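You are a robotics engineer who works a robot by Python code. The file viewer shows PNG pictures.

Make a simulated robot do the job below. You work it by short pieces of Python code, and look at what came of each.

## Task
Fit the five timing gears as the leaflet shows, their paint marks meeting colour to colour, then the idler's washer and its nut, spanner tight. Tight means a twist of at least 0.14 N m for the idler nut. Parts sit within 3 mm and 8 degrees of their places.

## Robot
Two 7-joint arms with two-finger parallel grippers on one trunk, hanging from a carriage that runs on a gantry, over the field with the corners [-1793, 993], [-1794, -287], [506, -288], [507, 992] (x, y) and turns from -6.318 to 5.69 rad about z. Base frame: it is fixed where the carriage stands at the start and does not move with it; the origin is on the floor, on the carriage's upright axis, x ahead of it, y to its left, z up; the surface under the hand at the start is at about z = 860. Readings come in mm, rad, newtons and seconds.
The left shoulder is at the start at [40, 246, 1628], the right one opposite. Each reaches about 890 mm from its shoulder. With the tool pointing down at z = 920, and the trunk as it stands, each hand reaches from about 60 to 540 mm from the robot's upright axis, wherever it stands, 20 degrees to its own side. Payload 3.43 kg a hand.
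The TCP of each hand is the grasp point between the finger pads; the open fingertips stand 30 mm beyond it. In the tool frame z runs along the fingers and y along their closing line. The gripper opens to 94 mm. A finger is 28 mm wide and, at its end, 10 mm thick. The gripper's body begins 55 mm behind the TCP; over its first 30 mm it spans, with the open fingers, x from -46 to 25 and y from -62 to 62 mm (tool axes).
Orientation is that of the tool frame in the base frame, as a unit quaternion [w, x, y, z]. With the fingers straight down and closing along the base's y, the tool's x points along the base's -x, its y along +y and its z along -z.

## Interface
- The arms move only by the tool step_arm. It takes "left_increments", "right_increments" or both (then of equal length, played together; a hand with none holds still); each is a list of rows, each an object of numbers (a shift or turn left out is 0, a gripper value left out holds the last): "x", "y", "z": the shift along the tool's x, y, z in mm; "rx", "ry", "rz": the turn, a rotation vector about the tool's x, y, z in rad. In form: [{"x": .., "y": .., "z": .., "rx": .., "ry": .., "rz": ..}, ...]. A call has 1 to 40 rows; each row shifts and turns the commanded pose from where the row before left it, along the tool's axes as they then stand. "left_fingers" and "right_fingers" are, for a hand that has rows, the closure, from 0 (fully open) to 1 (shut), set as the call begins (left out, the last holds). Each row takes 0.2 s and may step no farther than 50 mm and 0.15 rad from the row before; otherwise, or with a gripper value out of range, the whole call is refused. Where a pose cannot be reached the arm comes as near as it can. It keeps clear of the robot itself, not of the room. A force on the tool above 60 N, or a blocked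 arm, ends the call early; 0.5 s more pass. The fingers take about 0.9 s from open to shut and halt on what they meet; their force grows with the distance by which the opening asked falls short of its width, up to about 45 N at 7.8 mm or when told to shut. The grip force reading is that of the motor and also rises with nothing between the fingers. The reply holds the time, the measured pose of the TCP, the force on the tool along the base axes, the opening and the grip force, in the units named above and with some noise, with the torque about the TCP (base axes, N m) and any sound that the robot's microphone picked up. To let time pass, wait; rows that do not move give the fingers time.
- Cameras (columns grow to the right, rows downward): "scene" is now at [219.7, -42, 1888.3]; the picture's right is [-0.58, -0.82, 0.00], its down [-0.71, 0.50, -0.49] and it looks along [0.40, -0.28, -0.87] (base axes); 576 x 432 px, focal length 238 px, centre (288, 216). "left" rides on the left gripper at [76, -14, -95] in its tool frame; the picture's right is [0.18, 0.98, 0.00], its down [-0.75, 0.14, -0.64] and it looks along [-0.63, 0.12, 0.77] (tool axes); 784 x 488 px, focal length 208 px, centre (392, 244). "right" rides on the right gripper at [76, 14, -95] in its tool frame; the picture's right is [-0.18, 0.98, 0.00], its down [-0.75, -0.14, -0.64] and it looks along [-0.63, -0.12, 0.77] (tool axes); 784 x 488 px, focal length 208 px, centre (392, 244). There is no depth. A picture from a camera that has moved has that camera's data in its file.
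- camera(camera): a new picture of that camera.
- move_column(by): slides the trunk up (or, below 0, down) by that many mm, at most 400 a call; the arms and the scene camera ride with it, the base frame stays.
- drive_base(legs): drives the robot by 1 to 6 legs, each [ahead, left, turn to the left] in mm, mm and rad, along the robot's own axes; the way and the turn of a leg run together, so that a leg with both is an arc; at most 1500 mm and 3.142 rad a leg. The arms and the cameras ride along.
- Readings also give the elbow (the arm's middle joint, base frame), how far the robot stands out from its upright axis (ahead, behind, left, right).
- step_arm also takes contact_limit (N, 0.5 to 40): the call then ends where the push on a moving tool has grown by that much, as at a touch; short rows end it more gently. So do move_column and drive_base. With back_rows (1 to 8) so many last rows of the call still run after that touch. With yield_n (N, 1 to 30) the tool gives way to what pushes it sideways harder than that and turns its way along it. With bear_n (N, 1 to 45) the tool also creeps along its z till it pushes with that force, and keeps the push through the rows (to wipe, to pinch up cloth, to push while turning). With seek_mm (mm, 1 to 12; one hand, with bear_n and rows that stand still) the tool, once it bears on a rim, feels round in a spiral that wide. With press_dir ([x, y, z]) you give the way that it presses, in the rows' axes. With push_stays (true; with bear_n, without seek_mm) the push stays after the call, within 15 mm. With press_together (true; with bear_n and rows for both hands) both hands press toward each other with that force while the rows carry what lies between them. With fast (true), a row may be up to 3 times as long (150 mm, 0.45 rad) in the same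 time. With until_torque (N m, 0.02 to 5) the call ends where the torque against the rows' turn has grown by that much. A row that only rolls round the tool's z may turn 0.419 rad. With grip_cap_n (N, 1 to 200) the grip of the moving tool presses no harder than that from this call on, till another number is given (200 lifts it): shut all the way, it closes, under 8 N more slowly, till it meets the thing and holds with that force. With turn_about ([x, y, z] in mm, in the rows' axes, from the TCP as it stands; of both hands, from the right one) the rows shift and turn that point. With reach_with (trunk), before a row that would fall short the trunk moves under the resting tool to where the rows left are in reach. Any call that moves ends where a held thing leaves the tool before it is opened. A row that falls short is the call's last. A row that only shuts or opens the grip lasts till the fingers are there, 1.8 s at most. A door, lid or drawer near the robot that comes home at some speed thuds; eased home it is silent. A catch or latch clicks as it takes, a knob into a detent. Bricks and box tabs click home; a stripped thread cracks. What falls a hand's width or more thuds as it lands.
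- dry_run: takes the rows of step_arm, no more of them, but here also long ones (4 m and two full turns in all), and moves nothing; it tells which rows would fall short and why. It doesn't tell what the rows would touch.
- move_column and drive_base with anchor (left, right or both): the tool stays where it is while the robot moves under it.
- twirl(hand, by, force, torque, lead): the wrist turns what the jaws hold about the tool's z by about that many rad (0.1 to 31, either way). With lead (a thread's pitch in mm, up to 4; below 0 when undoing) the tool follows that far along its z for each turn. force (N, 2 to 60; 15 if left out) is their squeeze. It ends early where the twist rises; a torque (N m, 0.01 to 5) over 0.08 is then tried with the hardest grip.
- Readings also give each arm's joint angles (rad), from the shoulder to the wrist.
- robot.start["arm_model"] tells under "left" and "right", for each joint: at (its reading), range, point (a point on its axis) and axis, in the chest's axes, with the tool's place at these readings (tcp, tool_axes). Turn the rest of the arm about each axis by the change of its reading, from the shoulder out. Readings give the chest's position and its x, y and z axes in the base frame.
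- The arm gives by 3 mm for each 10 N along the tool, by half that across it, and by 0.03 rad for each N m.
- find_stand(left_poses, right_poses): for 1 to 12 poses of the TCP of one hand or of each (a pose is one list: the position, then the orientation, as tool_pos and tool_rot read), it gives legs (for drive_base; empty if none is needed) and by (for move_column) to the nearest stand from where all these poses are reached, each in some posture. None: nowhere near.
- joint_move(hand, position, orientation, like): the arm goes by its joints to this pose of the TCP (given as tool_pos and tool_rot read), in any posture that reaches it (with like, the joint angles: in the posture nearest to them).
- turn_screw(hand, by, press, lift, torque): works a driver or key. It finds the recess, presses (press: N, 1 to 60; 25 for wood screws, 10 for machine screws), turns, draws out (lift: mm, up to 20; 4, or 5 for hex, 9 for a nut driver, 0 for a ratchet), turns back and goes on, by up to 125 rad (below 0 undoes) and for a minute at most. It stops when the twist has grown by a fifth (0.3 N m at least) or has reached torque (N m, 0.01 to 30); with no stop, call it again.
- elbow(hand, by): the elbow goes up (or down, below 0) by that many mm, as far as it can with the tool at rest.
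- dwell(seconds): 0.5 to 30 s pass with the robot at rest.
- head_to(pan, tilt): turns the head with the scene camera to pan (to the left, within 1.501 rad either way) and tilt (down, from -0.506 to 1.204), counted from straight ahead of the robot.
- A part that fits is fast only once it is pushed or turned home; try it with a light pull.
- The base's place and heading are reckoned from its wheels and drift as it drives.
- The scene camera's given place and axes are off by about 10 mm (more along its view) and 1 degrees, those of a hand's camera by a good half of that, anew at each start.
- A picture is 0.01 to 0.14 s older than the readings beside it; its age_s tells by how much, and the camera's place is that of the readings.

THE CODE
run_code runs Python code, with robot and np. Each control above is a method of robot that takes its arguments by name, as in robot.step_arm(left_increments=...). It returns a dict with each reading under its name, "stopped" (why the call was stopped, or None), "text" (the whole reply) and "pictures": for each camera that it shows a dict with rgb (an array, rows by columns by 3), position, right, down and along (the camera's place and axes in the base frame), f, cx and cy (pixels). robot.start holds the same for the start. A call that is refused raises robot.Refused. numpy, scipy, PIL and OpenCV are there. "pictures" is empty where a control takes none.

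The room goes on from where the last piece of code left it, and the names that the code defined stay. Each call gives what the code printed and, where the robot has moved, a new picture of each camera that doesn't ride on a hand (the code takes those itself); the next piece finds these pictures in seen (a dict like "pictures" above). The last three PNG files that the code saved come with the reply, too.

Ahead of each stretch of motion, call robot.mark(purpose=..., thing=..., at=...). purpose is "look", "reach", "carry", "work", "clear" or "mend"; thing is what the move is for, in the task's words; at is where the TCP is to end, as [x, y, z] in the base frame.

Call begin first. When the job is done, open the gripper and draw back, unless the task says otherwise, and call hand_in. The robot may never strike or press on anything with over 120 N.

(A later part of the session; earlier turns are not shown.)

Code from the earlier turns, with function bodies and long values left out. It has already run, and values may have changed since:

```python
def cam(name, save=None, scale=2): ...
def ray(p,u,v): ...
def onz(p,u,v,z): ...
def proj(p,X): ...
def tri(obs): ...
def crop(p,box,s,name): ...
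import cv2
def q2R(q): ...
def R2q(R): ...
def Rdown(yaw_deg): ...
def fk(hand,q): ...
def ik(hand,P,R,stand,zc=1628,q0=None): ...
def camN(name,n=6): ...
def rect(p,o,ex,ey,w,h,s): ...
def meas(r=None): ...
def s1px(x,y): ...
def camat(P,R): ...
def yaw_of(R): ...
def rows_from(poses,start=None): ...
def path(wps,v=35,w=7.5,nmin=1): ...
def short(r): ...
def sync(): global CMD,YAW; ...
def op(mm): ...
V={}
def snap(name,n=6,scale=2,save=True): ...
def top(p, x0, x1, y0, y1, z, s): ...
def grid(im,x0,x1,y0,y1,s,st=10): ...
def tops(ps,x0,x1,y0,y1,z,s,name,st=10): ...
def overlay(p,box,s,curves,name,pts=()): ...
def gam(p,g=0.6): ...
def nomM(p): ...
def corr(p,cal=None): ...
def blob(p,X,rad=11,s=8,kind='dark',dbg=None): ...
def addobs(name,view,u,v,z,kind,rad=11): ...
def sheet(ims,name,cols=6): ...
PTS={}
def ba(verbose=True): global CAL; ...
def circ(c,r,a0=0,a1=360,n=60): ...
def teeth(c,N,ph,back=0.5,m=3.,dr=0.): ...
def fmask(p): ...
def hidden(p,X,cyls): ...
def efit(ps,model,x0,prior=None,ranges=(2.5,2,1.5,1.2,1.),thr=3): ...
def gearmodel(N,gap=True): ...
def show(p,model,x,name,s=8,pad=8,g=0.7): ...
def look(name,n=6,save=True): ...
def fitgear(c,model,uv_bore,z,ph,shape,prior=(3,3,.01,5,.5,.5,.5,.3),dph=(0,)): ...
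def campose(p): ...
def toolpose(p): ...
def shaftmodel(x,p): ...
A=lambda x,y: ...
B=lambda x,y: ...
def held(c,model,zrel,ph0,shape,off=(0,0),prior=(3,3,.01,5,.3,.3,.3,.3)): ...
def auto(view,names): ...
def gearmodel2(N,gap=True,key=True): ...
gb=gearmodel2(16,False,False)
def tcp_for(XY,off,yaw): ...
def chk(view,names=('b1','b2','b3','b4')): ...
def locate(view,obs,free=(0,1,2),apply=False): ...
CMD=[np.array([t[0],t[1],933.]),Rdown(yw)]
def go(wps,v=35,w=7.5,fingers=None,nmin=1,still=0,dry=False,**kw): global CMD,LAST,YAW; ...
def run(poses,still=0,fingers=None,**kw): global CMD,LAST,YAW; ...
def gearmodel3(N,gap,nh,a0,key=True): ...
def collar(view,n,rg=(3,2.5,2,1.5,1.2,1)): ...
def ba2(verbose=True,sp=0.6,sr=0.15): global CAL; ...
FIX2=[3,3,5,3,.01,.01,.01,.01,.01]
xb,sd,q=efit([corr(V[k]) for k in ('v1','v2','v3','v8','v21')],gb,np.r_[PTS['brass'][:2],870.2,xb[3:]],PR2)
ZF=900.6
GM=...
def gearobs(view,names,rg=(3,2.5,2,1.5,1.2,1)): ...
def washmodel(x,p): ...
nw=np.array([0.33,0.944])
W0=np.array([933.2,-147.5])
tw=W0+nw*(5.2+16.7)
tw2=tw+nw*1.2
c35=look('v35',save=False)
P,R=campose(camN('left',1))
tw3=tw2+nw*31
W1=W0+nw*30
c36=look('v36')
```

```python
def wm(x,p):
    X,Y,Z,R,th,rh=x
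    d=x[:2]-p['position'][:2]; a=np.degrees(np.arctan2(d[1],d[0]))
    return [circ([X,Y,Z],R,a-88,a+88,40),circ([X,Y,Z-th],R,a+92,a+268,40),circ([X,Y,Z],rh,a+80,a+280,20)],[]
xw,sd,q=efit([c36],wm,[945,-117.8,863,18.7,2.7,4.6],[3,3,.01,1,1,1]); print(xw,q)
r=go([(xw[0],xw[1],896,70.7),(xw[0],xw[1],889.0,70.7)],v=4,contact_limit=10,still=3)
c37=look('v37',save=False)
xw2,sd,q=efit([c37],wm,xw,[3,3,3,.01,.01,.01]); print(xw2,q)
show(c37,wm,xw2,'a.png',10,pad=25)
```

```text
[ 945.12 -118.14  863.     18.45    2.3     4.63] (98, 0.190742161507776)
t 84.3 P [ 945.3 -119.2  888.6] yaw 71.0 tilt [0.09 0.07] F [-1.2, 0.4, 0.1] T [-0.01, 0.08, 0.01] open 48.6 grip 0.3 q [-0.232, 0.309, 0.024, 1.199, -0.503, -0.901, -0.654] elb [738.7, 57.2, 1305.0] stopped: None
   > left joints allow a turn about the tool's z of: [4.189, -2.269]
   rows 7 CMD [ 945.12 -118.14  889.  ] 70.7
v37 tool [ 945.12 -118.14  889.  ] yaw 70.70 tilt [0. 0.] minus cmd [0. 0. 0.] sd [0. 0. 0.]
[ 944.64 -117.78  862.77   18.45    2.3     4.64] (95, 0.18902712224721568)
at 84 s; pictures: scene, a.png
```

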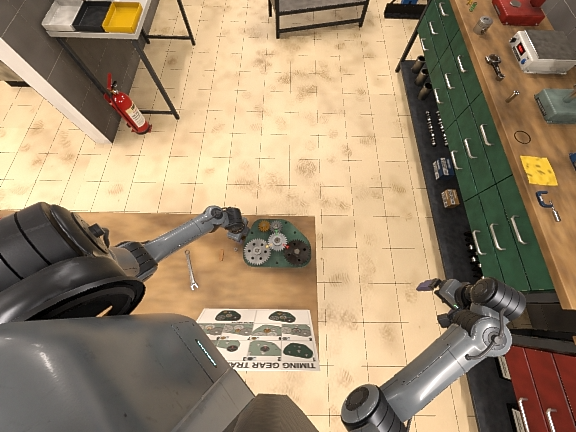

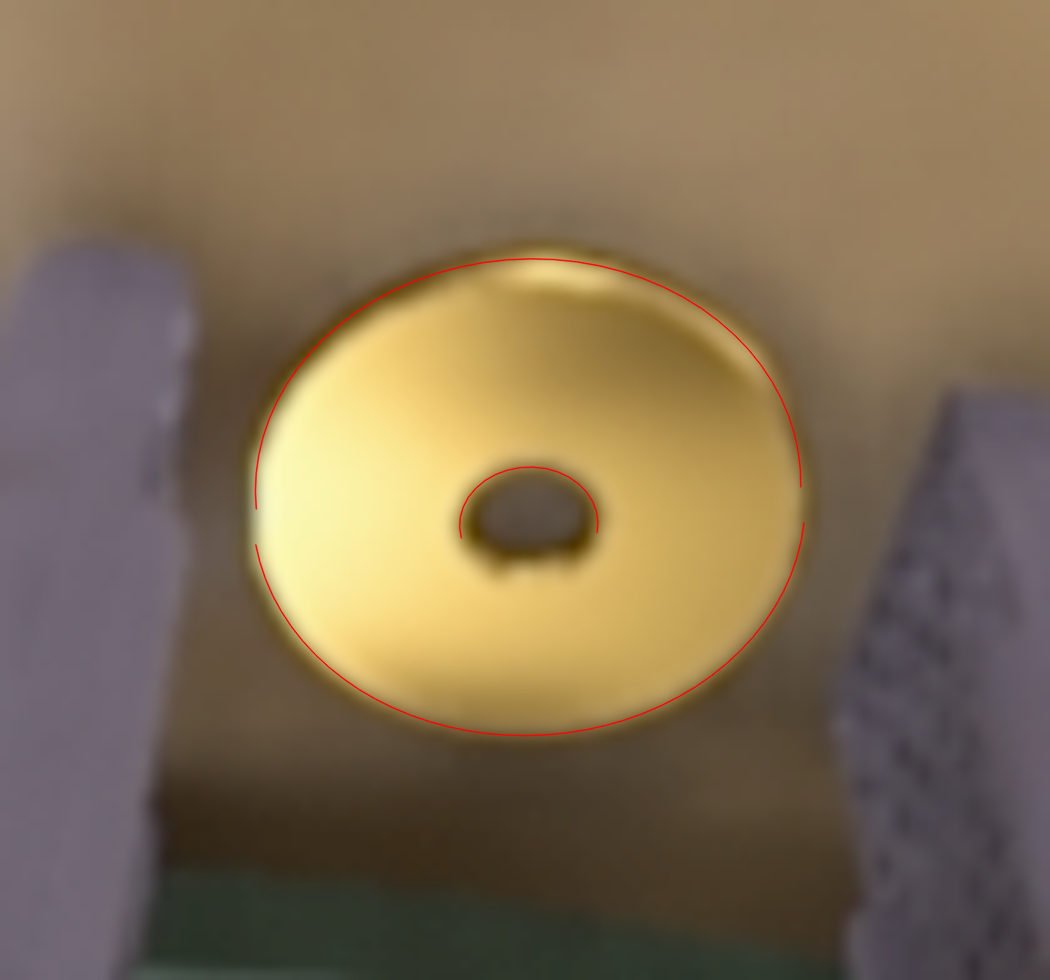

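```python
r=go([(xw2[0],xw2[1],888.7,70.7)],fingers=1.0,grip_cap_n=22,still=1)
c38=look('v38',save=False)
xw3,sd,q=efit([c38],wm,xw2,[3,3,.5,.01,.01,.01]); offw=c38['TR'].T@(xw3[:3]-c38['TP']); print(xw3,q,offw)
im1=show(c38,wm,xw3,None,8,pad=20)
assert 33<r['left_opening']<39
# stud top from earlier views
Xs,e=tri([(corr(V['v1']),150+488/5,826/5),(corr(V['v8']),616/2,129/2),(corr(V['v9']),866/2,247/2),(corr(V['v15']),882/2,57/2),(corr(V['v27']),290+653/6,120+803/6),(corr(V['v31']),506/2,316/2)]); print(Xs,e)
yw=90; t=tcp_for(PTS['s3'],offw,yw)
robot.mark(purpose='carry',thing="idler's washer",at=[float(t[0]),float(t[1]),950])
r=go([(944.5,-119,930,72),(932,-185,985,80),(t[0]+1,t[1]+6,988,89),(t[0],t[1],980,yw)],v=30)
c39=look('v39'); dbg=[]
o=chk('v39',('b1','b2','b3')); o.update(gearobs('v39',('g1',)))
locate('v39',o,(0,1,2,3,4,5)); V['v39']['pose']=locate('v39',o,(0,1,2,5)); c39=corr(V['v39'])
xw4,sd,q=efit([c39],wm,np.r_[c39['TP']+c39['TR']@offw,xw3[3:]],[3,3,.5,.01,.01,.01]); print(xw4,q,c39['TR'].T@(xw4[:3]-c39['TP']),xw4[:2]-PTS['s3'][:2])
im2=show(c39,wm,xw4,None,8,pad=20)
sheet([cv2.resize(i,(780,720)) for i in (im1,im2)],'a.png',2)
```

```text
t 85.9 P [ 944.8 -118.7  888.6] yaw 70.9 tilt [-0.03 -0.16] F [-0.8, 0.1, 2.1] T [0.02, 0.08, 0.06] open 36.1 grip 21.2 q [-0.234, 0.311, 0.026, 1.199, -0.506, -0.897, -0.654] elb [740.0, 60.7, 1310.6] stopped: None
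   > left joints allow a turn about the tool's z of: [4.189, -2.269]
   rows 2 CMD [ 944.64 -117.78  888.7 ] 70.7
v38 tool [ 944.64 -117.78  888.7 ] yaw 70.70 tilt [0. 0.] minus cmd [0. 0. 0.] sd [0. 0. 0.]
[ 944.62 -117.95  862.48   18.45    2.3     4.63] (74, 0.16597462503397586) [-0.17  0.03 26.22]
[ 909.75 -277.81  937.93] [array([-0. , -0.1]), array([-0.3, -1. ]), array([ 0.6, -0.6]), array([ 2.7, -1.2]), array([ 0. , -0.5]), array([-0.2, -0.4])]
t 88.3 P [ 912.  -278.9  981.4] yaw 90.0 tilt [-0.16  0.16] F [-0.4, 0.5, -1.0] T [0.01, -0.01, 0.0] open 36.1 grip 21.7 q [-0.136, 0.12, -0.079, 1.468, -0.422, -1.304, -0.276] elb [714.8, -6.1, 1290.4] stopped: None
   > left joints allow a turn about the tool's z of: [4.887, -2.269]
   rows 9 CMD [ 909.93 -277.6   980.  ] 90.0
v39 tool [ 909.93 -277.6   980.  ] yaw 90.00 tilt [0. 0.] minus cmd [0. 0. 0.] sd [0. 0. 0.]
v39 b1 shift [ 0.09 -0.89]
v39 b2 shift [ 0.14 -0.22]
v39 g1 [-0.08 -0.6   0.78] 297.91 (470, 0.2094328627255318)
shift {0: np.float64(0.41), 1: np.float64(0.25), 2: np.float64(-0.88), 3: np.float64(0.15), 4: np.float64(0.38), 5: np.float64(-0.17)} rms px 0.0
shift {0: np.float64(-0.23), 1: np.float64(0.45), 2: np.float64(-0.6), 5: np.float64(-0.17)} rms px 0.09
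[ 909.55 -276.94  953.53   18.45    2.3     4.63] (72, 0.2325789473405353) [ 0.21 -0.15 25.87] [-0.41  0.82]
at 88 s; pictures: scene, v39.png, a.png
```

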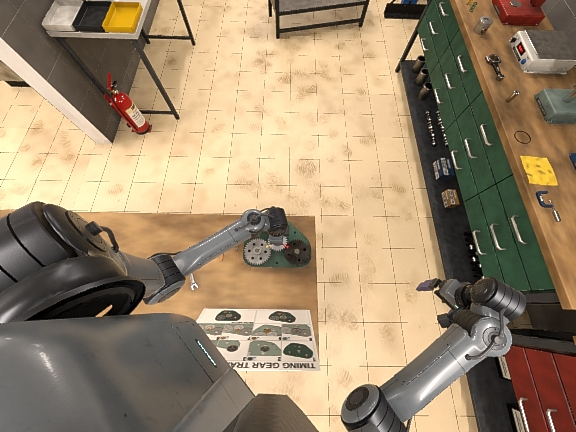

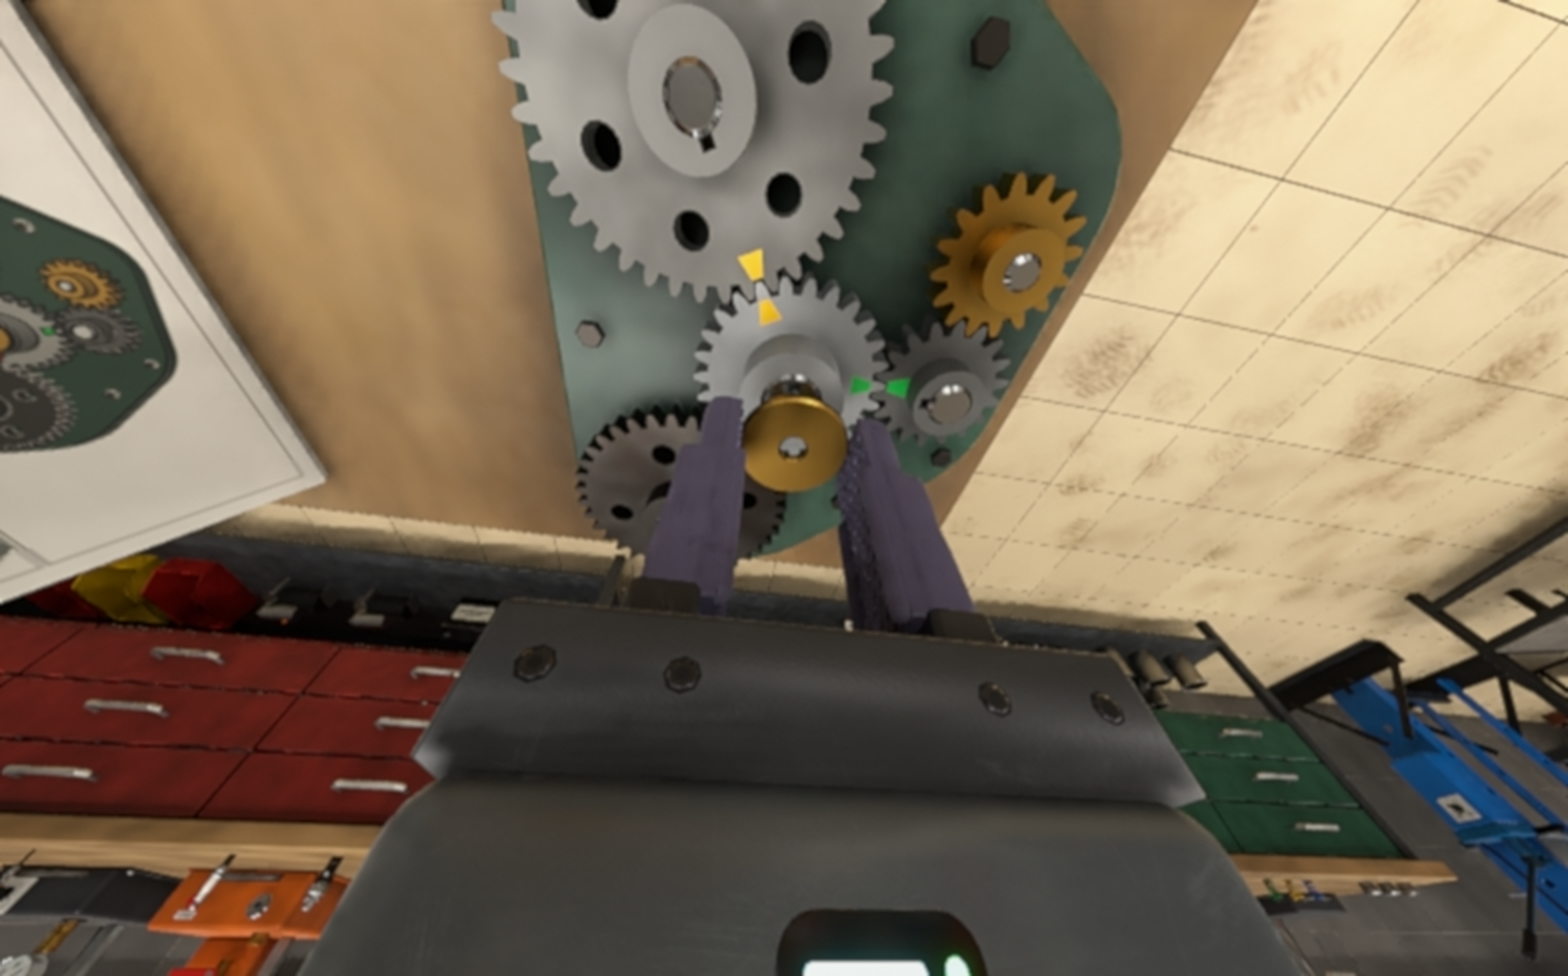

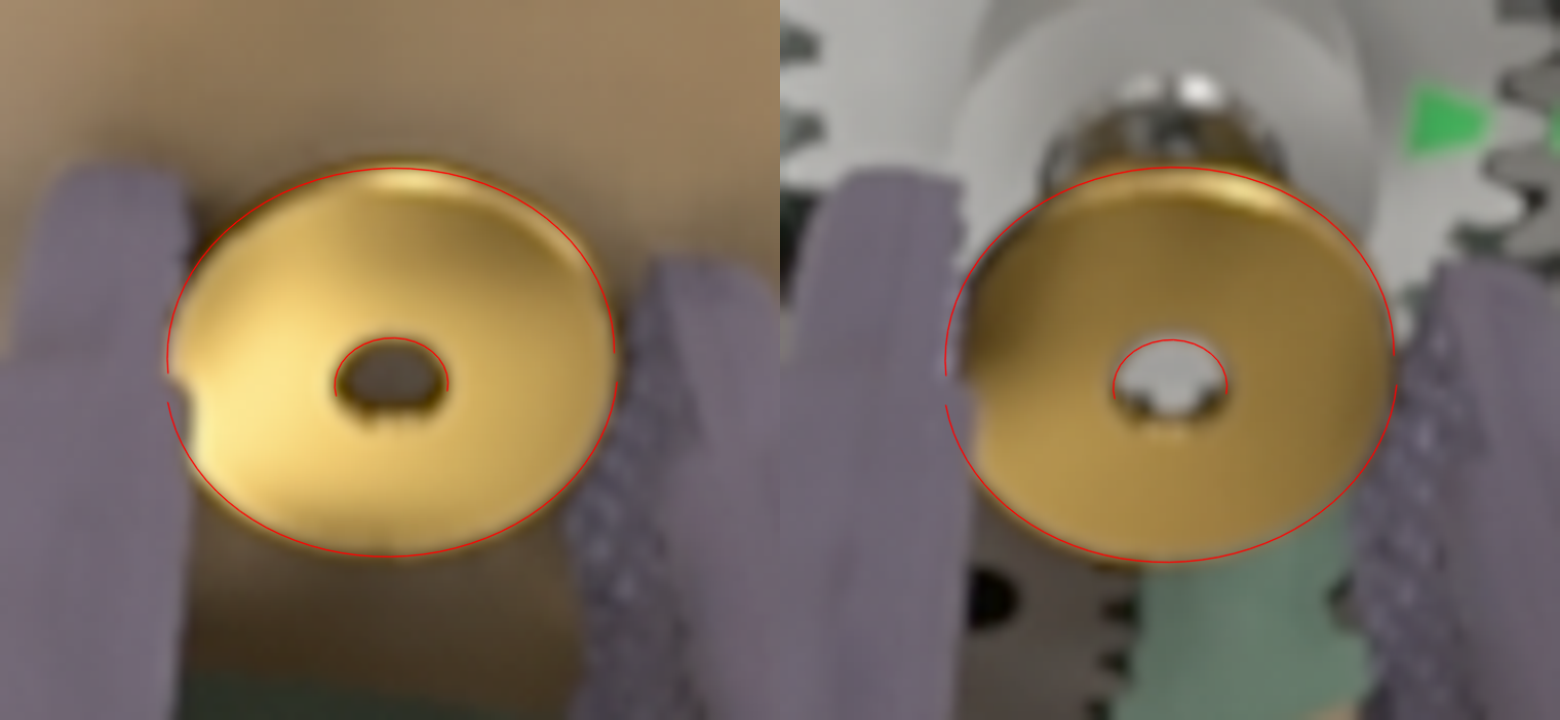

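```python
GM['g5']=(gb,np.r_[PTS['s5'][:2],ZF,18.8,xb[4:]],FIX2); PTS['g5']=GM['g5'][1][:3].copy()
EXTRA=[(xw4[0],xw4[1],950,954,20)]
o.update(gearobs('v39',('g3','g4','g5'))); V['v39']['pose']=locate('v39',o,(0,1,2,5)); c39=corr(V['v39']); EXTRA=[]
e=(c39['TP']+c39['TR']@[0.0,-0.05,28])[:2]-[909.85,-277.8]; print(e)
t=CMD[0][:2]-e
robot.mark(purpose='carry',thing="idler's washer",at=[float(t[0]),float(t[1]),950])
r=go([(t[0],t[1],975,yw),(t[0],t[1],950.2,yw)],v=3,contact_limit=4,still=2)
c40=look('v40')
crop(gam(c40,0.7),(330,160,470,280),8,'a.png')
```

```text
v39 g3 [-0.05  0.07  0.16] 6.62 (235, 0.18106967634261376)
v39 g4 [-0.62  0.03  0.27] 186.26 (291, 0.19972639536713313)
v39 g5 [-0.29  0.2  -0.32] 18.69 (272, 0.20770176185551428)
shift {0: np.float64(0.09), 1: np.float64(0.0), 2: np.float64(0.21), 5: np.float64(-0.0)} rms px 0.2
[-0.12  0.65]
t 91.0 P [ 911.2 -279.3  953.5] yaw 89.8 tilt [-0.16  0.16] F [-0.3, -0.8, 0.5] T [0.02, -0.03, -0.04] open 36.1 grip 21.6 q [-0.101, 0.143, -0.131, 1.358, -0.377, -1.216, -0.278] elb [727.6, -10.2, 1288.0] stopped: stopped in row 11 (left hand): the force on the tool changed by as much as was asked; the commanded pose now lies on the row's line, as far along as the tool got
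   > left joints allow a turn about the tool's z of: [4.887, -1.92]
   > stopped in row 11 (left hand): the force on the tool changed by as much as was asked; the commanded pose now lies on the row's line, as far along as the tool got
   rows 12 CMD [ 910.04 -278.25  952.28] 90.0
v40 tool [ 910.04 -278.25  952.28] yaw 90.00 tilt [0. 0.] minus cmd [0. 0. 0.] sd [0. 0. 0.]
at 91 s; pictures: scene, v40.png, a.png
```

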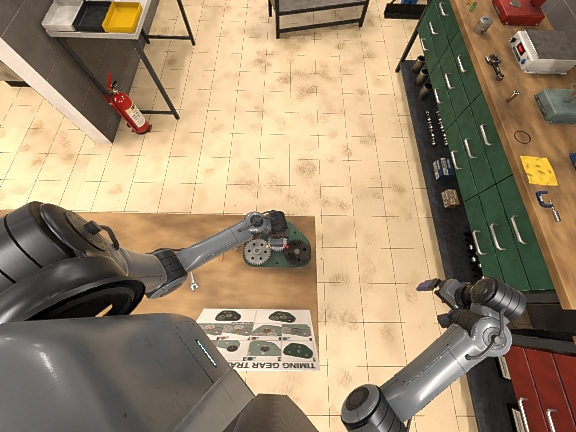

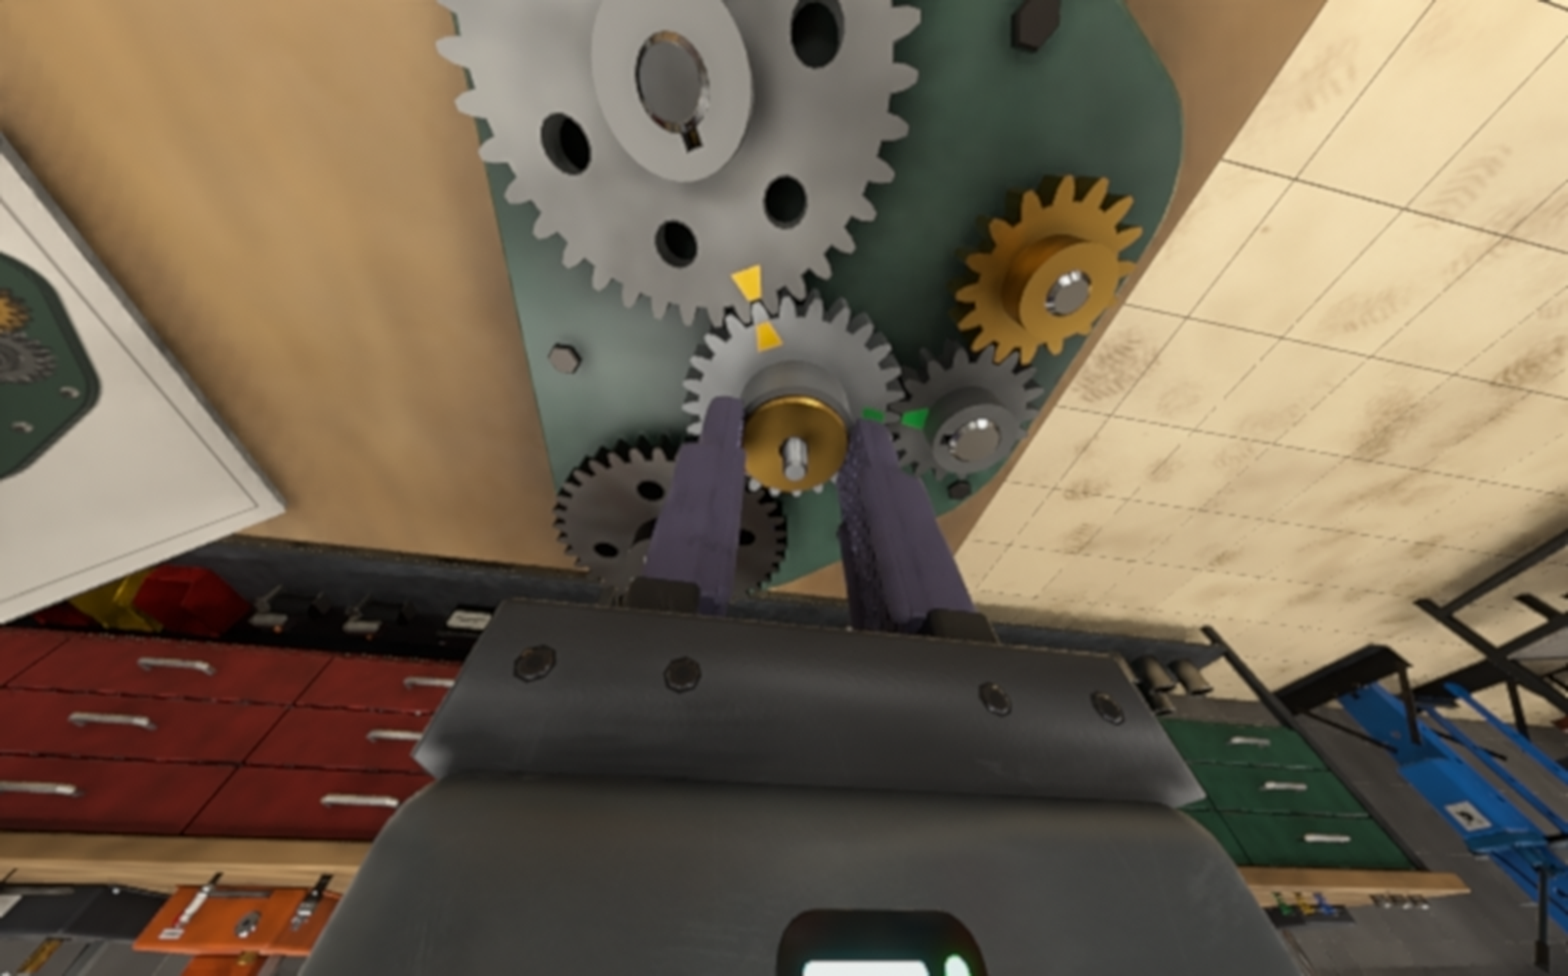

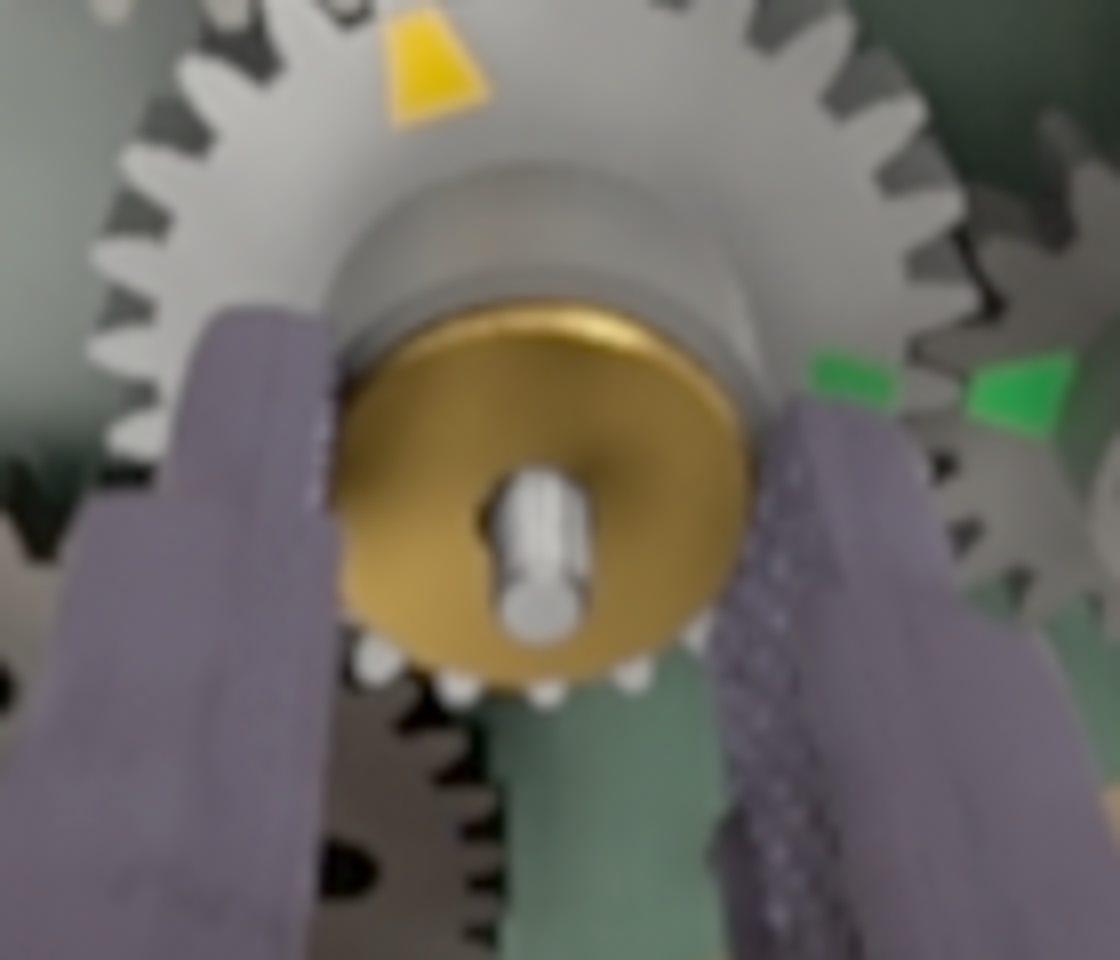

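```python
EXTRA=[(909.9,-277.8,921,925,20)]
o=chk('v40',('b1',)); o.update(gearobs('v40',('g1','g3','g4','g5'))); V['v40']['pose']=locate('v40',o,(0,1,2,5)); c40=corr(V['v40']); EXTRA=[]
print(c40['TP'],c40['TP']+c40['TR']@[0,0,26.2])
def hexpts(c,af,ph,n=7):
    out=[]
    for k in range(6):
        a=np.radians(ph+60*k); nn=np.array([np.cos(a),np.sin(a),0]); tt=np.array([-nn[1],nn[0],0])
        out.append(np.asarray(c,float)+nn*af/2+np.linspace(-.7,.7,n)[:,None]*tt*af/2/np.sqrt(3))
    return out
def nm(x,p):
    X,Y,Z,ph,af,rh=x
    return hexpts([X,Y,Z],af,ph)+[circ([X,Y,Z],rh,n=24)],[]
cs=[corr(V[k]) for k in ('v2','v19','v22','v28','v29','v34')]
best=None
for ph in range(0,60,10):
    x,sd,q=efit(cs[3:5],nm,[*PTS['nut'],ph,13,4],[2,2,2,20,1,1],ranges=(2,1.5,1))
    if best is None or q[0]/q[1]>best[0]: best=(q[0]/q[1],x)
xn,sd,q=efit(cs,nm,best[1],[2,2,2,20,1,1]); print(xn,q)
def nm2(x,p): return nm(x,p)[0]+hexpts([x[0],x[1],860.3],x[4],x[3]),[]
sheet([cv2.resize(show(c,nm2,xn,None,10),(400,400)) for c in cs],'a.png',3)
```

```text
v40 b1 shift [ 0.26 -1.1 ]
v40 g1 [ 0.15 -0.67  0.93] 297.93 (433, 0.2141663665306087)
v40 g3 [ 0.42 -0.41  1.  ] 6.83 (219, 0.1843514511715944)
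v40 g4 [ 0.15 -0.43  0.41] 186.44 (249, 0.210999251053715)
v40 g5 [ 0.02 -0.02  0.37] 18.93 (237, 0.2079499778702937)
shift {0: np.float64(-0.39), 1: np.float64(0.5), 2: np.float64(-0.41), 5: np.float64(-0.25)} rms px 0.2
[ 909.65 -277.75  951.88] [ 909.65 -277.75  925.68]
[881.42 -98.25 868.29 -18.25  13.48   3.8 ] (393, 0.2111854105235869)
at 91 s; pictures: a.png
```

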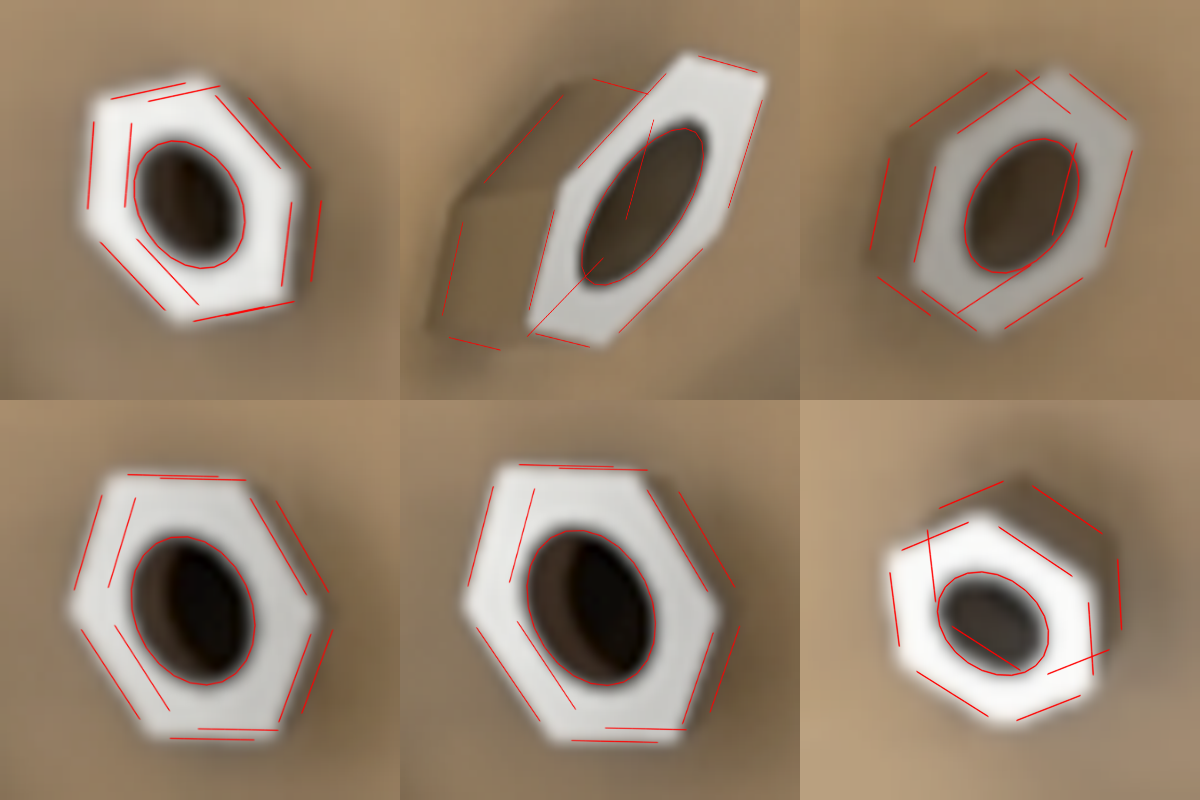

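```python
CMD[0][2]=952.2
robot.mark(purpose='clear',thing="idler's washer",at=[float(t[0]),float(t[1]),952])
r=go([(t[0],t[1],951.8,yw)],fingers=op(46),still=1)
assert r['left_opening']>42
c41=look('v41',save=False)
robot.mark(purpose='reach',thing='idler nut',at=[float(xn[0]),float(xn[1]),892])
yn=71.75
go([(909,-274,975,89),(900,-215,985,83)])
c42=look('v42',save=False)
go([(885,-120,962,73),(xn[0],xn[1],912,yn)],fingers=op(26))
c43=look('v43')
x43,sd,q=efit([c43],nm,xn,[2,2,.01,5,.1,.1]); print(x43,q)
ims=[cv2.resize(show(c43,nm,x43,None,10,pad=25),(560,560))]
for k in ('v41','v42'):
    EXTRA=[(909.9,-277.8,921,925,20)]
    o=chk(k,('b1',)); o.update(gearobs(k,('g1','g3','g4','g5'))); V[k]['pose']=locate(k,o,(0,1,2,5)); c=corr(V[k]); EXTRA=[]
    x,sd,q=efit([c],wm,[909.8,-277.8,924.5,*xw3[3:]],[.3,.3,3,.01,.01,.01]); print('washer',x,q)
    ims.append(cv2.resize(show(c,wm,x,None,8,pad=15),(560,560)))
sheet(ims,'a.png',3)
```

```text
t 91.7 P [ 911.1 -279.3  953.4] yaw 89.8 tilt [-0.16  0.16] F [0.1, 0.2, -0.3] T [0.04, 0.0, 0.02] open 46.2 grip 0.1 q [-0.101, 0.143, -0.131, 1.358, -0.377, -1.216, -0.278] elb [727.6, -10.2, 1288.0] stopped: None
   > left joints allow a turn about the tool's z of: [4.887, -1.92]
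   rows 2 CMD [ 910.04 -278.25  951.8 ] 90.0
v41 tool [ 910.04 -278.25  951.8 ] yaw 90.00 tilt [0. 0.] minus cmd [0. 0. 0.] sd [0. 0. 0.]
t 92.8 P [ 900.2 -214.8  984.9] yaw 83.0 tilt [ 0.16 -0.01] F [0.0, 0.7, -0.1] T [-0.01, -0.01, 0.0] open 46.2 grip 0.0 q [-0.291, 0.157, 0.026, 1.607, -0.559, -1.271, -0.34] elb [689.1, 39.1, 1300.7] stopped: None
   > left joints allow a turn about the tool's z of: [4.712, -2.269]
   rows 3 CMD [ 900. -215.  985.] 83.0
v42 tool [ 900. -215.  985.] yaw 83.00 tilt [0. 0.] minus cmd [0. 0. 0.] sd [0. 0. 0.]
t 94.2 P [882.7 -98.3 913. ] yaw 71.9 tilt [-0.07  0.09] F [-0.2, -0.6, -0.2] T [-0.01, -0.01, 0.04] open 26.0 grip 0.0 q [-0.436, 0.332, -0.016, 1.449, -0.499, -0.927, -0.522] elb [700.0, 110.6, 1321.9] stopped: None
   > left joints allow a turn about the tool's z of: [4.189, -1.745]
   rows 5 CMD [881.42 -98.25 912.  ] 71.75
v43 tool [881.42 -98.25 912.  ] yaw 71.75 tilt [0. 0.] minus cmd [0. 0. 0.] sd [0. 0. 0.]
[880.36 -98.68 868.29 -18.62  13.87   3.49] (66, 0.24574770005415605)
v41 b1 shift [ 0.4 -1. ]
v41 g1 [ 0.19 -0.75  0.52] 297.94 (431, 0.21026824620450402)
v41 g3 [ 0.48 -0.58  0.4 ] 6.8 (231, 0.1930782431305612)
v41 g4 [-0.03 -0.35  0.35] 186.37 (223, 0.21194618905342988)
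v41 g5 [ 0.1  -0.11 -0.11] 18.96 (240, 0.2118660635711637)
shift {0: np.float64(-0.41), 1: np.float64(0.58), 2: np.float64(-0.03), 5: np.float64(-0.24)} rms px 0.2
washer [ 909.71 -278.24  924.98   18.45    2.3     4.63] (85, 0.2505871797318478)
v42 g1 [ 0.24 -1.64  0.66] 297.99 (607, 0.19258883086940054)
v42 g3 [0.06 1.35 4.02] 6.82 (224, 0.24167793446642089)
v42 g4 [ 0.2  -1.5  -0.24] 186.06 (105, 0.18506010780271634)
v42 g5 [-1.33  0.15  2.72] 18.66 (255, 0.23339770588838288)
shift {0: np.float64(-0.15), 1: np.float64(1.82), 2: np.float64(0.22), 5: np.float64(-0.27)} rms px 0.14
washer [ 909.48 -277.19  926.18   18.45    2.3     4.64] (94, 0.26280111173891924)
at 94 s; pictures: scene, v43.png, a.png
```

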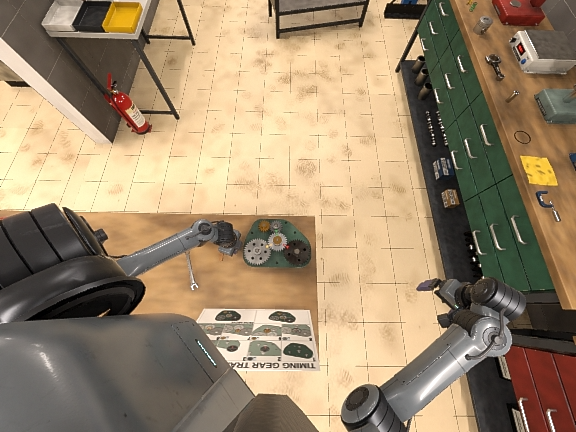

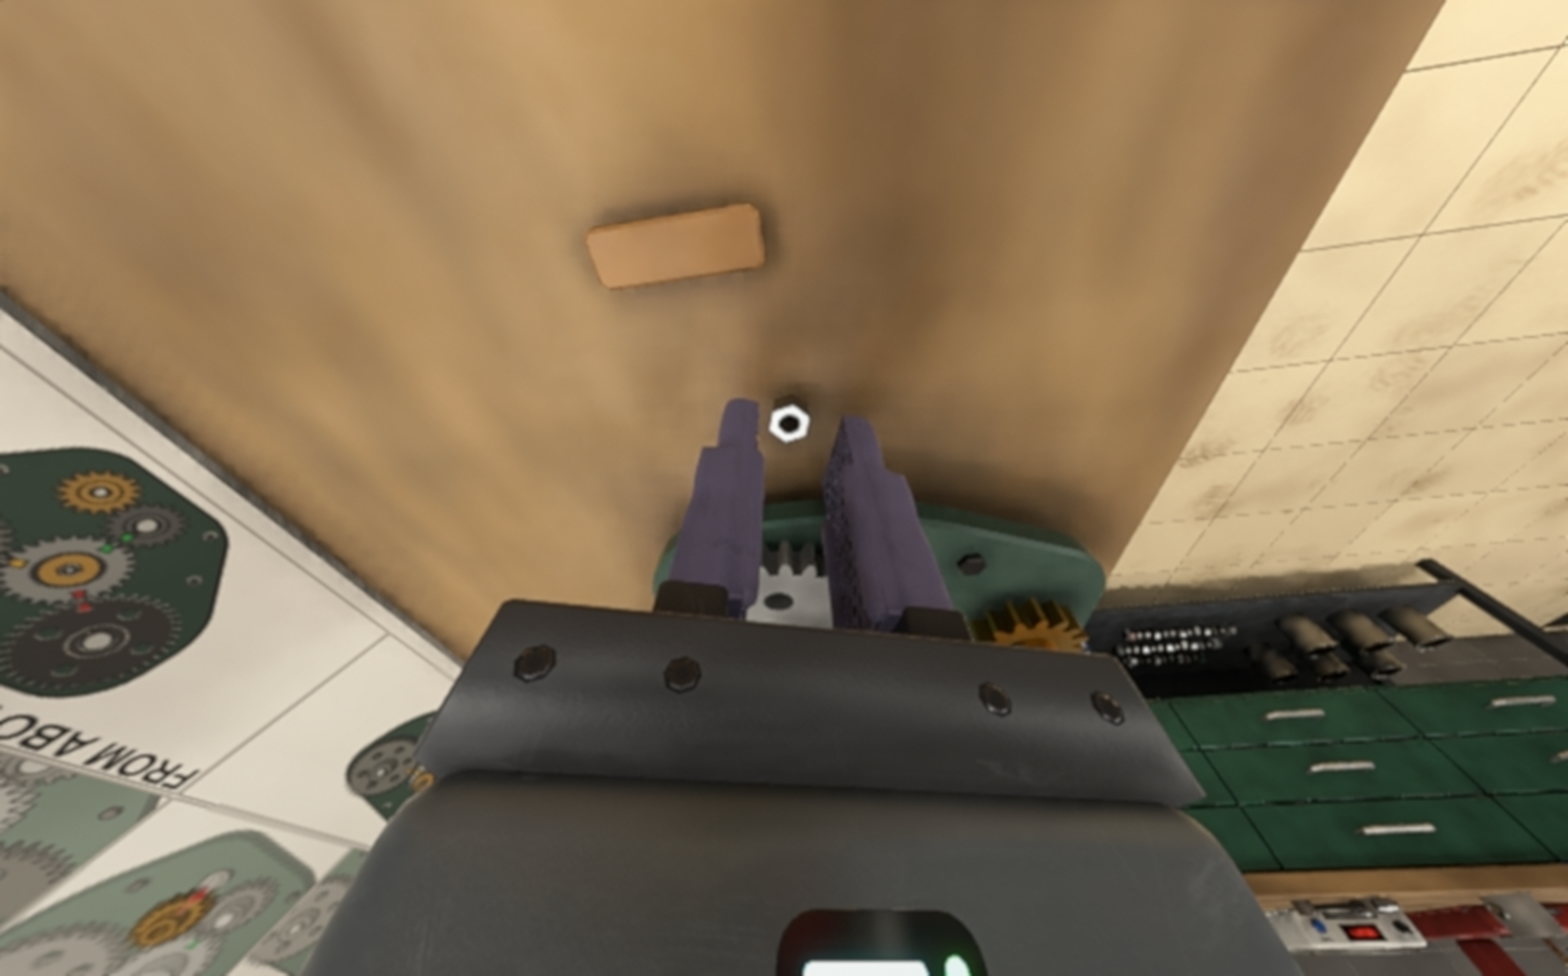

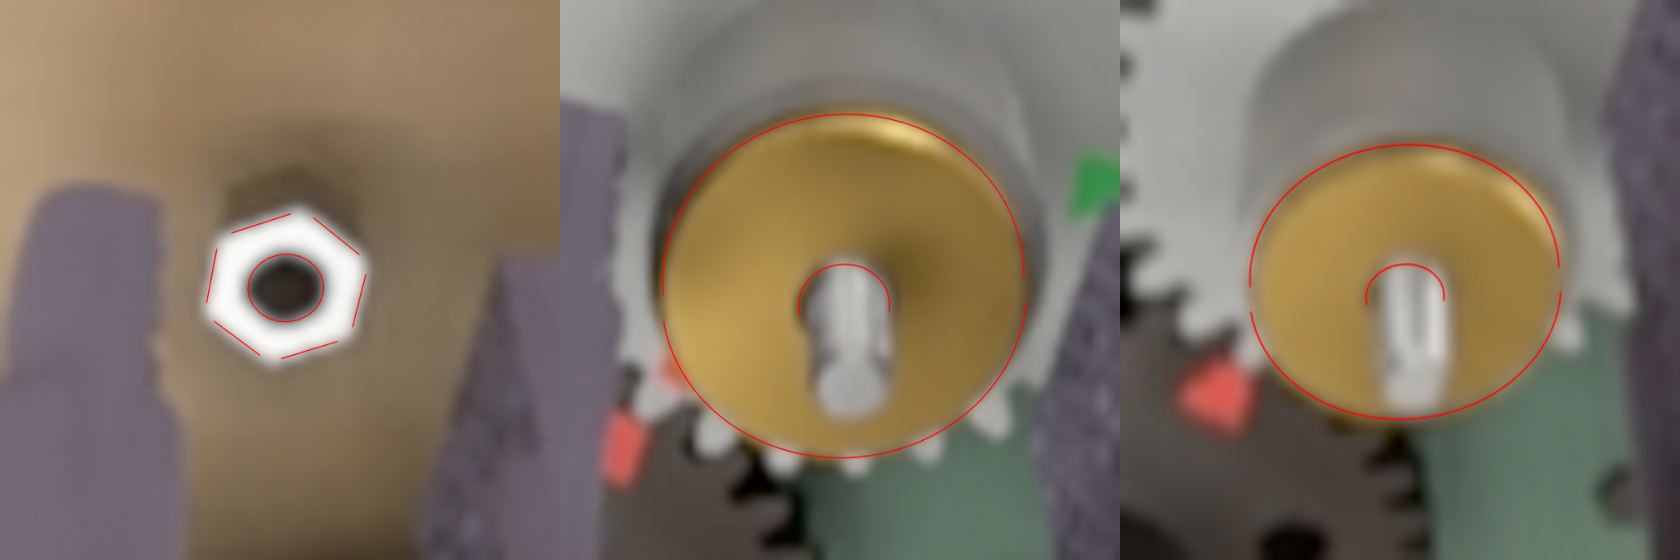

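```python
r=go([(x43[0],x43[1],891.5,71.5)],v=8,contact_limit=8)
c44=look('v44',save=False)
x44,sd,q=efit([c44],nm,x43,[2,2,.01,5,.1,.1]); print(x44,q)
assert not r['stopped'] and q[0]>50 and np.hypot(*(x44[:2]-x43[:2]))<1.5
r=go([(x44[0],x44[1],891.5,71.5)],fingers=1.0,grip_cap_n=25,still=1)
c45=look('v45',save=False)
x45,sd,q=efit([c45],nm,x44,[2,2,.01,5,.1,.1]); offn=c45['TR'].T@(x45[:3]-c45['TP']); print(x45,q,offn)
show(c45,nm,x45,'a.png',12,pad=25)
# thread pitch from an earlier side view
def side(c,xy,z0,z1,w,s):
    d=np.asarray(xy)-c['position'][:2]; d/=np.linalg.norm(d); e=np.array([d[1],-d[0],0])
    return rect(c,np.r_[xy,z1]-e*w/2,e,[0,0,-1],w,z1-z0,s)
ims=[]
for k in ('v23','v28','v11','v18'):
    im=side(corr(V[k]),[909.85,-277.8],905,948,36,12).copy()
    for z in range(905,948,5): cv2.line(im,(0,(948-z)*12),(30,(948-z)*12),(255,255,0),1); cv2.putText(im,str(z),(32,(948-z)*12+4),0,.45,(255,255,0),1)
    ims.append(im)
sheet(ims,'b.png',4)
```

```text
t 95.6 P [881.2 -99.4 892.5] yaw 71.3 tilt [-0.04  0.25] F [-0.7, -0.1, -0.1] T [0.01, 0.01, 0.04] open 26.0 grip 0.1 q [-0.401, 0.321, -0.047, 1.361, -0.44, -0.883, -0.579] elb [704.7, 97.7, 1318.6] stopped: None
   > left joints allow a turn about the tool's z of: [4.189, -1.92]
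   rows 4 CMD [880.36 -98.68 891.5 ] 71.5
v44 tool [880.36 -98.68 891.5 ] yaw 71.50 tilt [0. 0.] minus cmd [0. 0. 0.] sd [0. 0. 0.]
[880.74 -98.87 868.29 -18.01  14.06   3.49] (66, 0.12372867800551894)
t 97.0 P [ 882.3 -100.1  891.7] yaw 71.3 tilt [-0.04  0.25] F [0.4, 0.5, -0.4] T [0.01, -0.03, 0.02] open 12.3 grip 27.0 q [-0.4, 0.321, -0.047, 1.36, -0.442, -0.883, -0.579] elb [708.1, 97.4, 1315.7] stopped: None
   > left joints allow a turn about the tool's z of: [4.189, -1.92]
   rows 2 CMD [880.74 -98.87 891.5 ] 71.5
v45 tool [880.74 -98.87 891.5 ] yaw 71.50 tilt [0. 0.] minus cmd [0. 0. 0.] sd [0. 0. 0.]
[881.05 -98.62 868.29 -19.74  14.04   3.46] (28, 0.12348219287629382) [ 0.34  0.21 23.21]
at 97 s; pictures: scene, a.png, b.png
```

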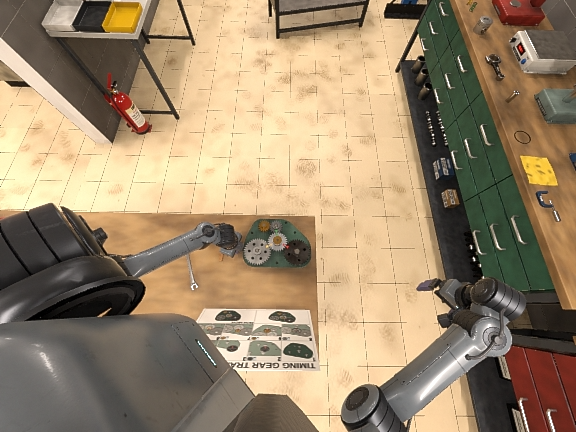

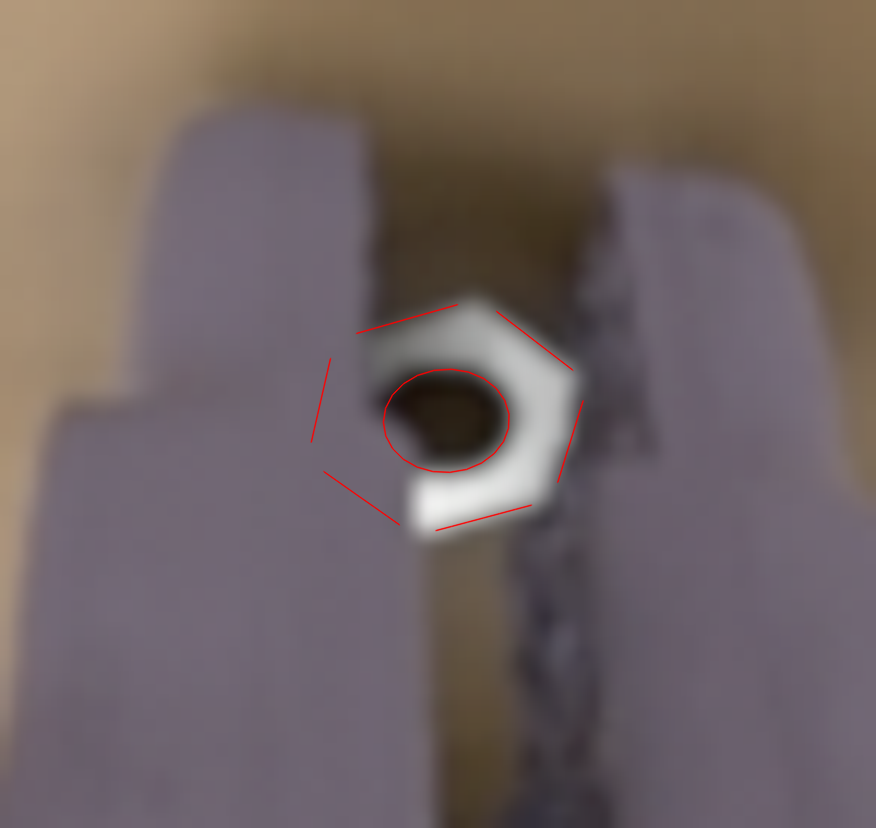

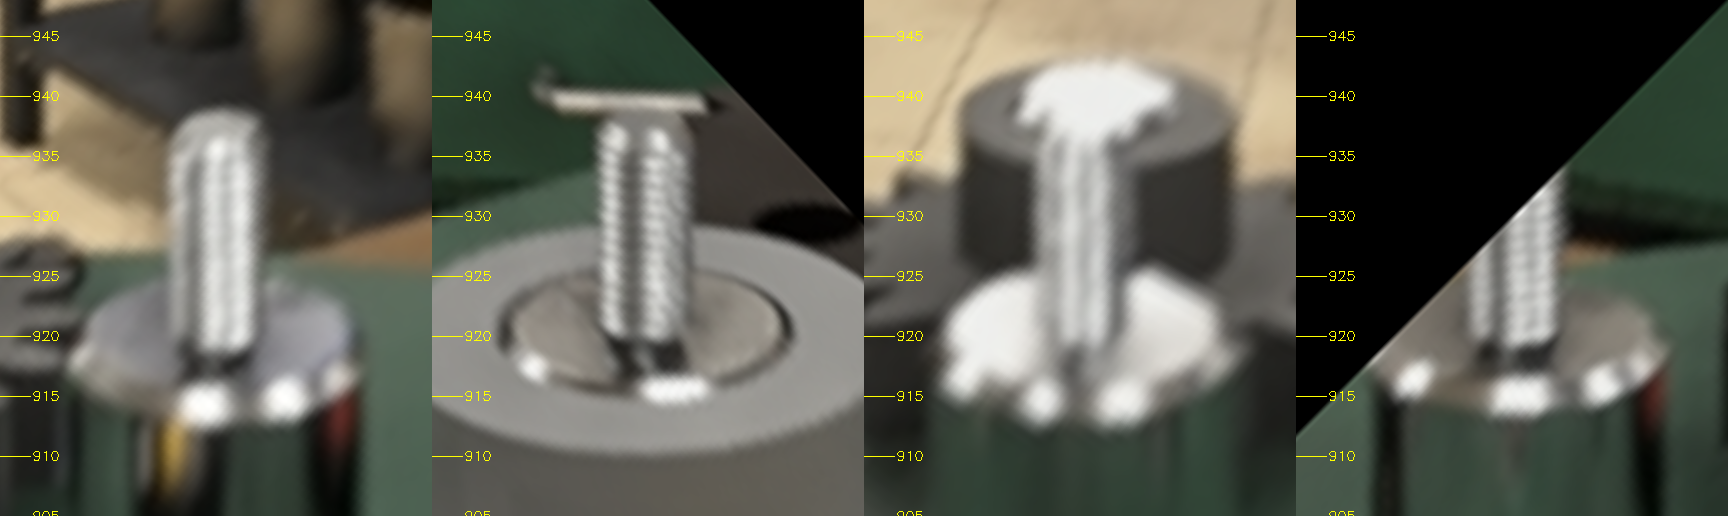

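```python
offn=np.array([0.3,0.1,23.2]); ST=np.array([909.85,-277.8])
yw=170; t=tcp_for(ST,offn,yw)
robot.mark(purpose='carry',thing='idler nut',at=[float(t[0]),float(t[1]),969])
r=go([(882,-102,940,82),(895,-190,990,128),(t[0]-0.5,t[1]+5,988,167),(t[0],t[1],976,yw)],v=30)
c46=look('v46')
def loc(k,bolts=('b1','b2','b3'),gears=('g1','g2','g3'),ex=((909.9,-277.8,921,925,20),)):
    global EXTRA
    EXTRA=list(ex); o=chk(k,bolts); c=corr(V[k]); o={n:u for n,u in o.items() if np.linalg.norm(u-proj(c,PTS[n]))<5}
    o.update(gearobs(k,gears)); V[k]['pose']=locate(k,o,(0,1,2,5)); EXTRA=[]
    c=corr(V[k]); print(k,'located',c['TP'],round(yaw_of(c['TR']),2)); return c
c46=loc('v46')
Xn=c46['TP']+c46['TR']@offn
x46,sd,q=efit([c46],nm,np.r_[Xn,yw-90,13.5,3.8],[2,2,.01,5,.3,.3]); print(x46,q,c46['TR'].T@(x46[:3]-c46['TP']),x46[:2]-ST)
overlay(gam(c46),(360,165,440,245),13,[(c,(255,0,0)) for c in nm(x46,c46)[0]]+[(circ([*ST,z],r_),(0,255,255)) for z,r_ in ((920.6,21),(924,18.5),(938,4))],'a.png')
```

```text
t 100.3 P [ 912.2 -277.5  976.6] yaw 169.8 tilt [-0.23  0.02] F [-0.3, 0.7, -0.1] T [0.01, 0.01, 0.01] open 12.3 grip 26.7 q [-0.157, -0.045, -0.024, 1.47, 0.195, -1.312, 0.443] elb [672.5, -37.7, 1285.9] stopped: None
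   > left joints allow a turn about the tool's z of: [6.283, -0.873]
   rows 14 CMD [ 910.13 -277.95  976.  ] 170.0
v46 tool [ 910.13 -277.95  976.  ] yaw 170.00 tilt [0. 0.] minus cmd [0. 0. 0.] sd [0. 0. 0.]
v46 b1 shift [ 0.73 -1.08]
v46 b2 shift [ 0.16 -0.43]
v46 b3 shift [ 1.45 -0.68]
v46 g1 [-0.06 -1.19  0.32] 298.13 (670, 0.20148076541122129)
v46 g2 [ 0.95 -0.76  0.76] 62.53 (600, 0.236296188100864)
v46 g3 [-0.22 -0.99  2.21] 7.03 (272, 0.1885267529522698)
shift {0: np.float64(-0.67), 1: np.float64(0.78), 2: np.float64(-0.21), 5: np.float64(-0.32)} rms px 0.17
v46 located [ 909.46 -277.17  975.79] 169.68
[ 909.31 -276.74  952.59   80.67   13.6     3.92] (29, 0.1636172481602844) [ 0.23  0.4  23.2 ] [-0.54  1.06]
at 100 s; pictures: scene, v46.png, a.png
```

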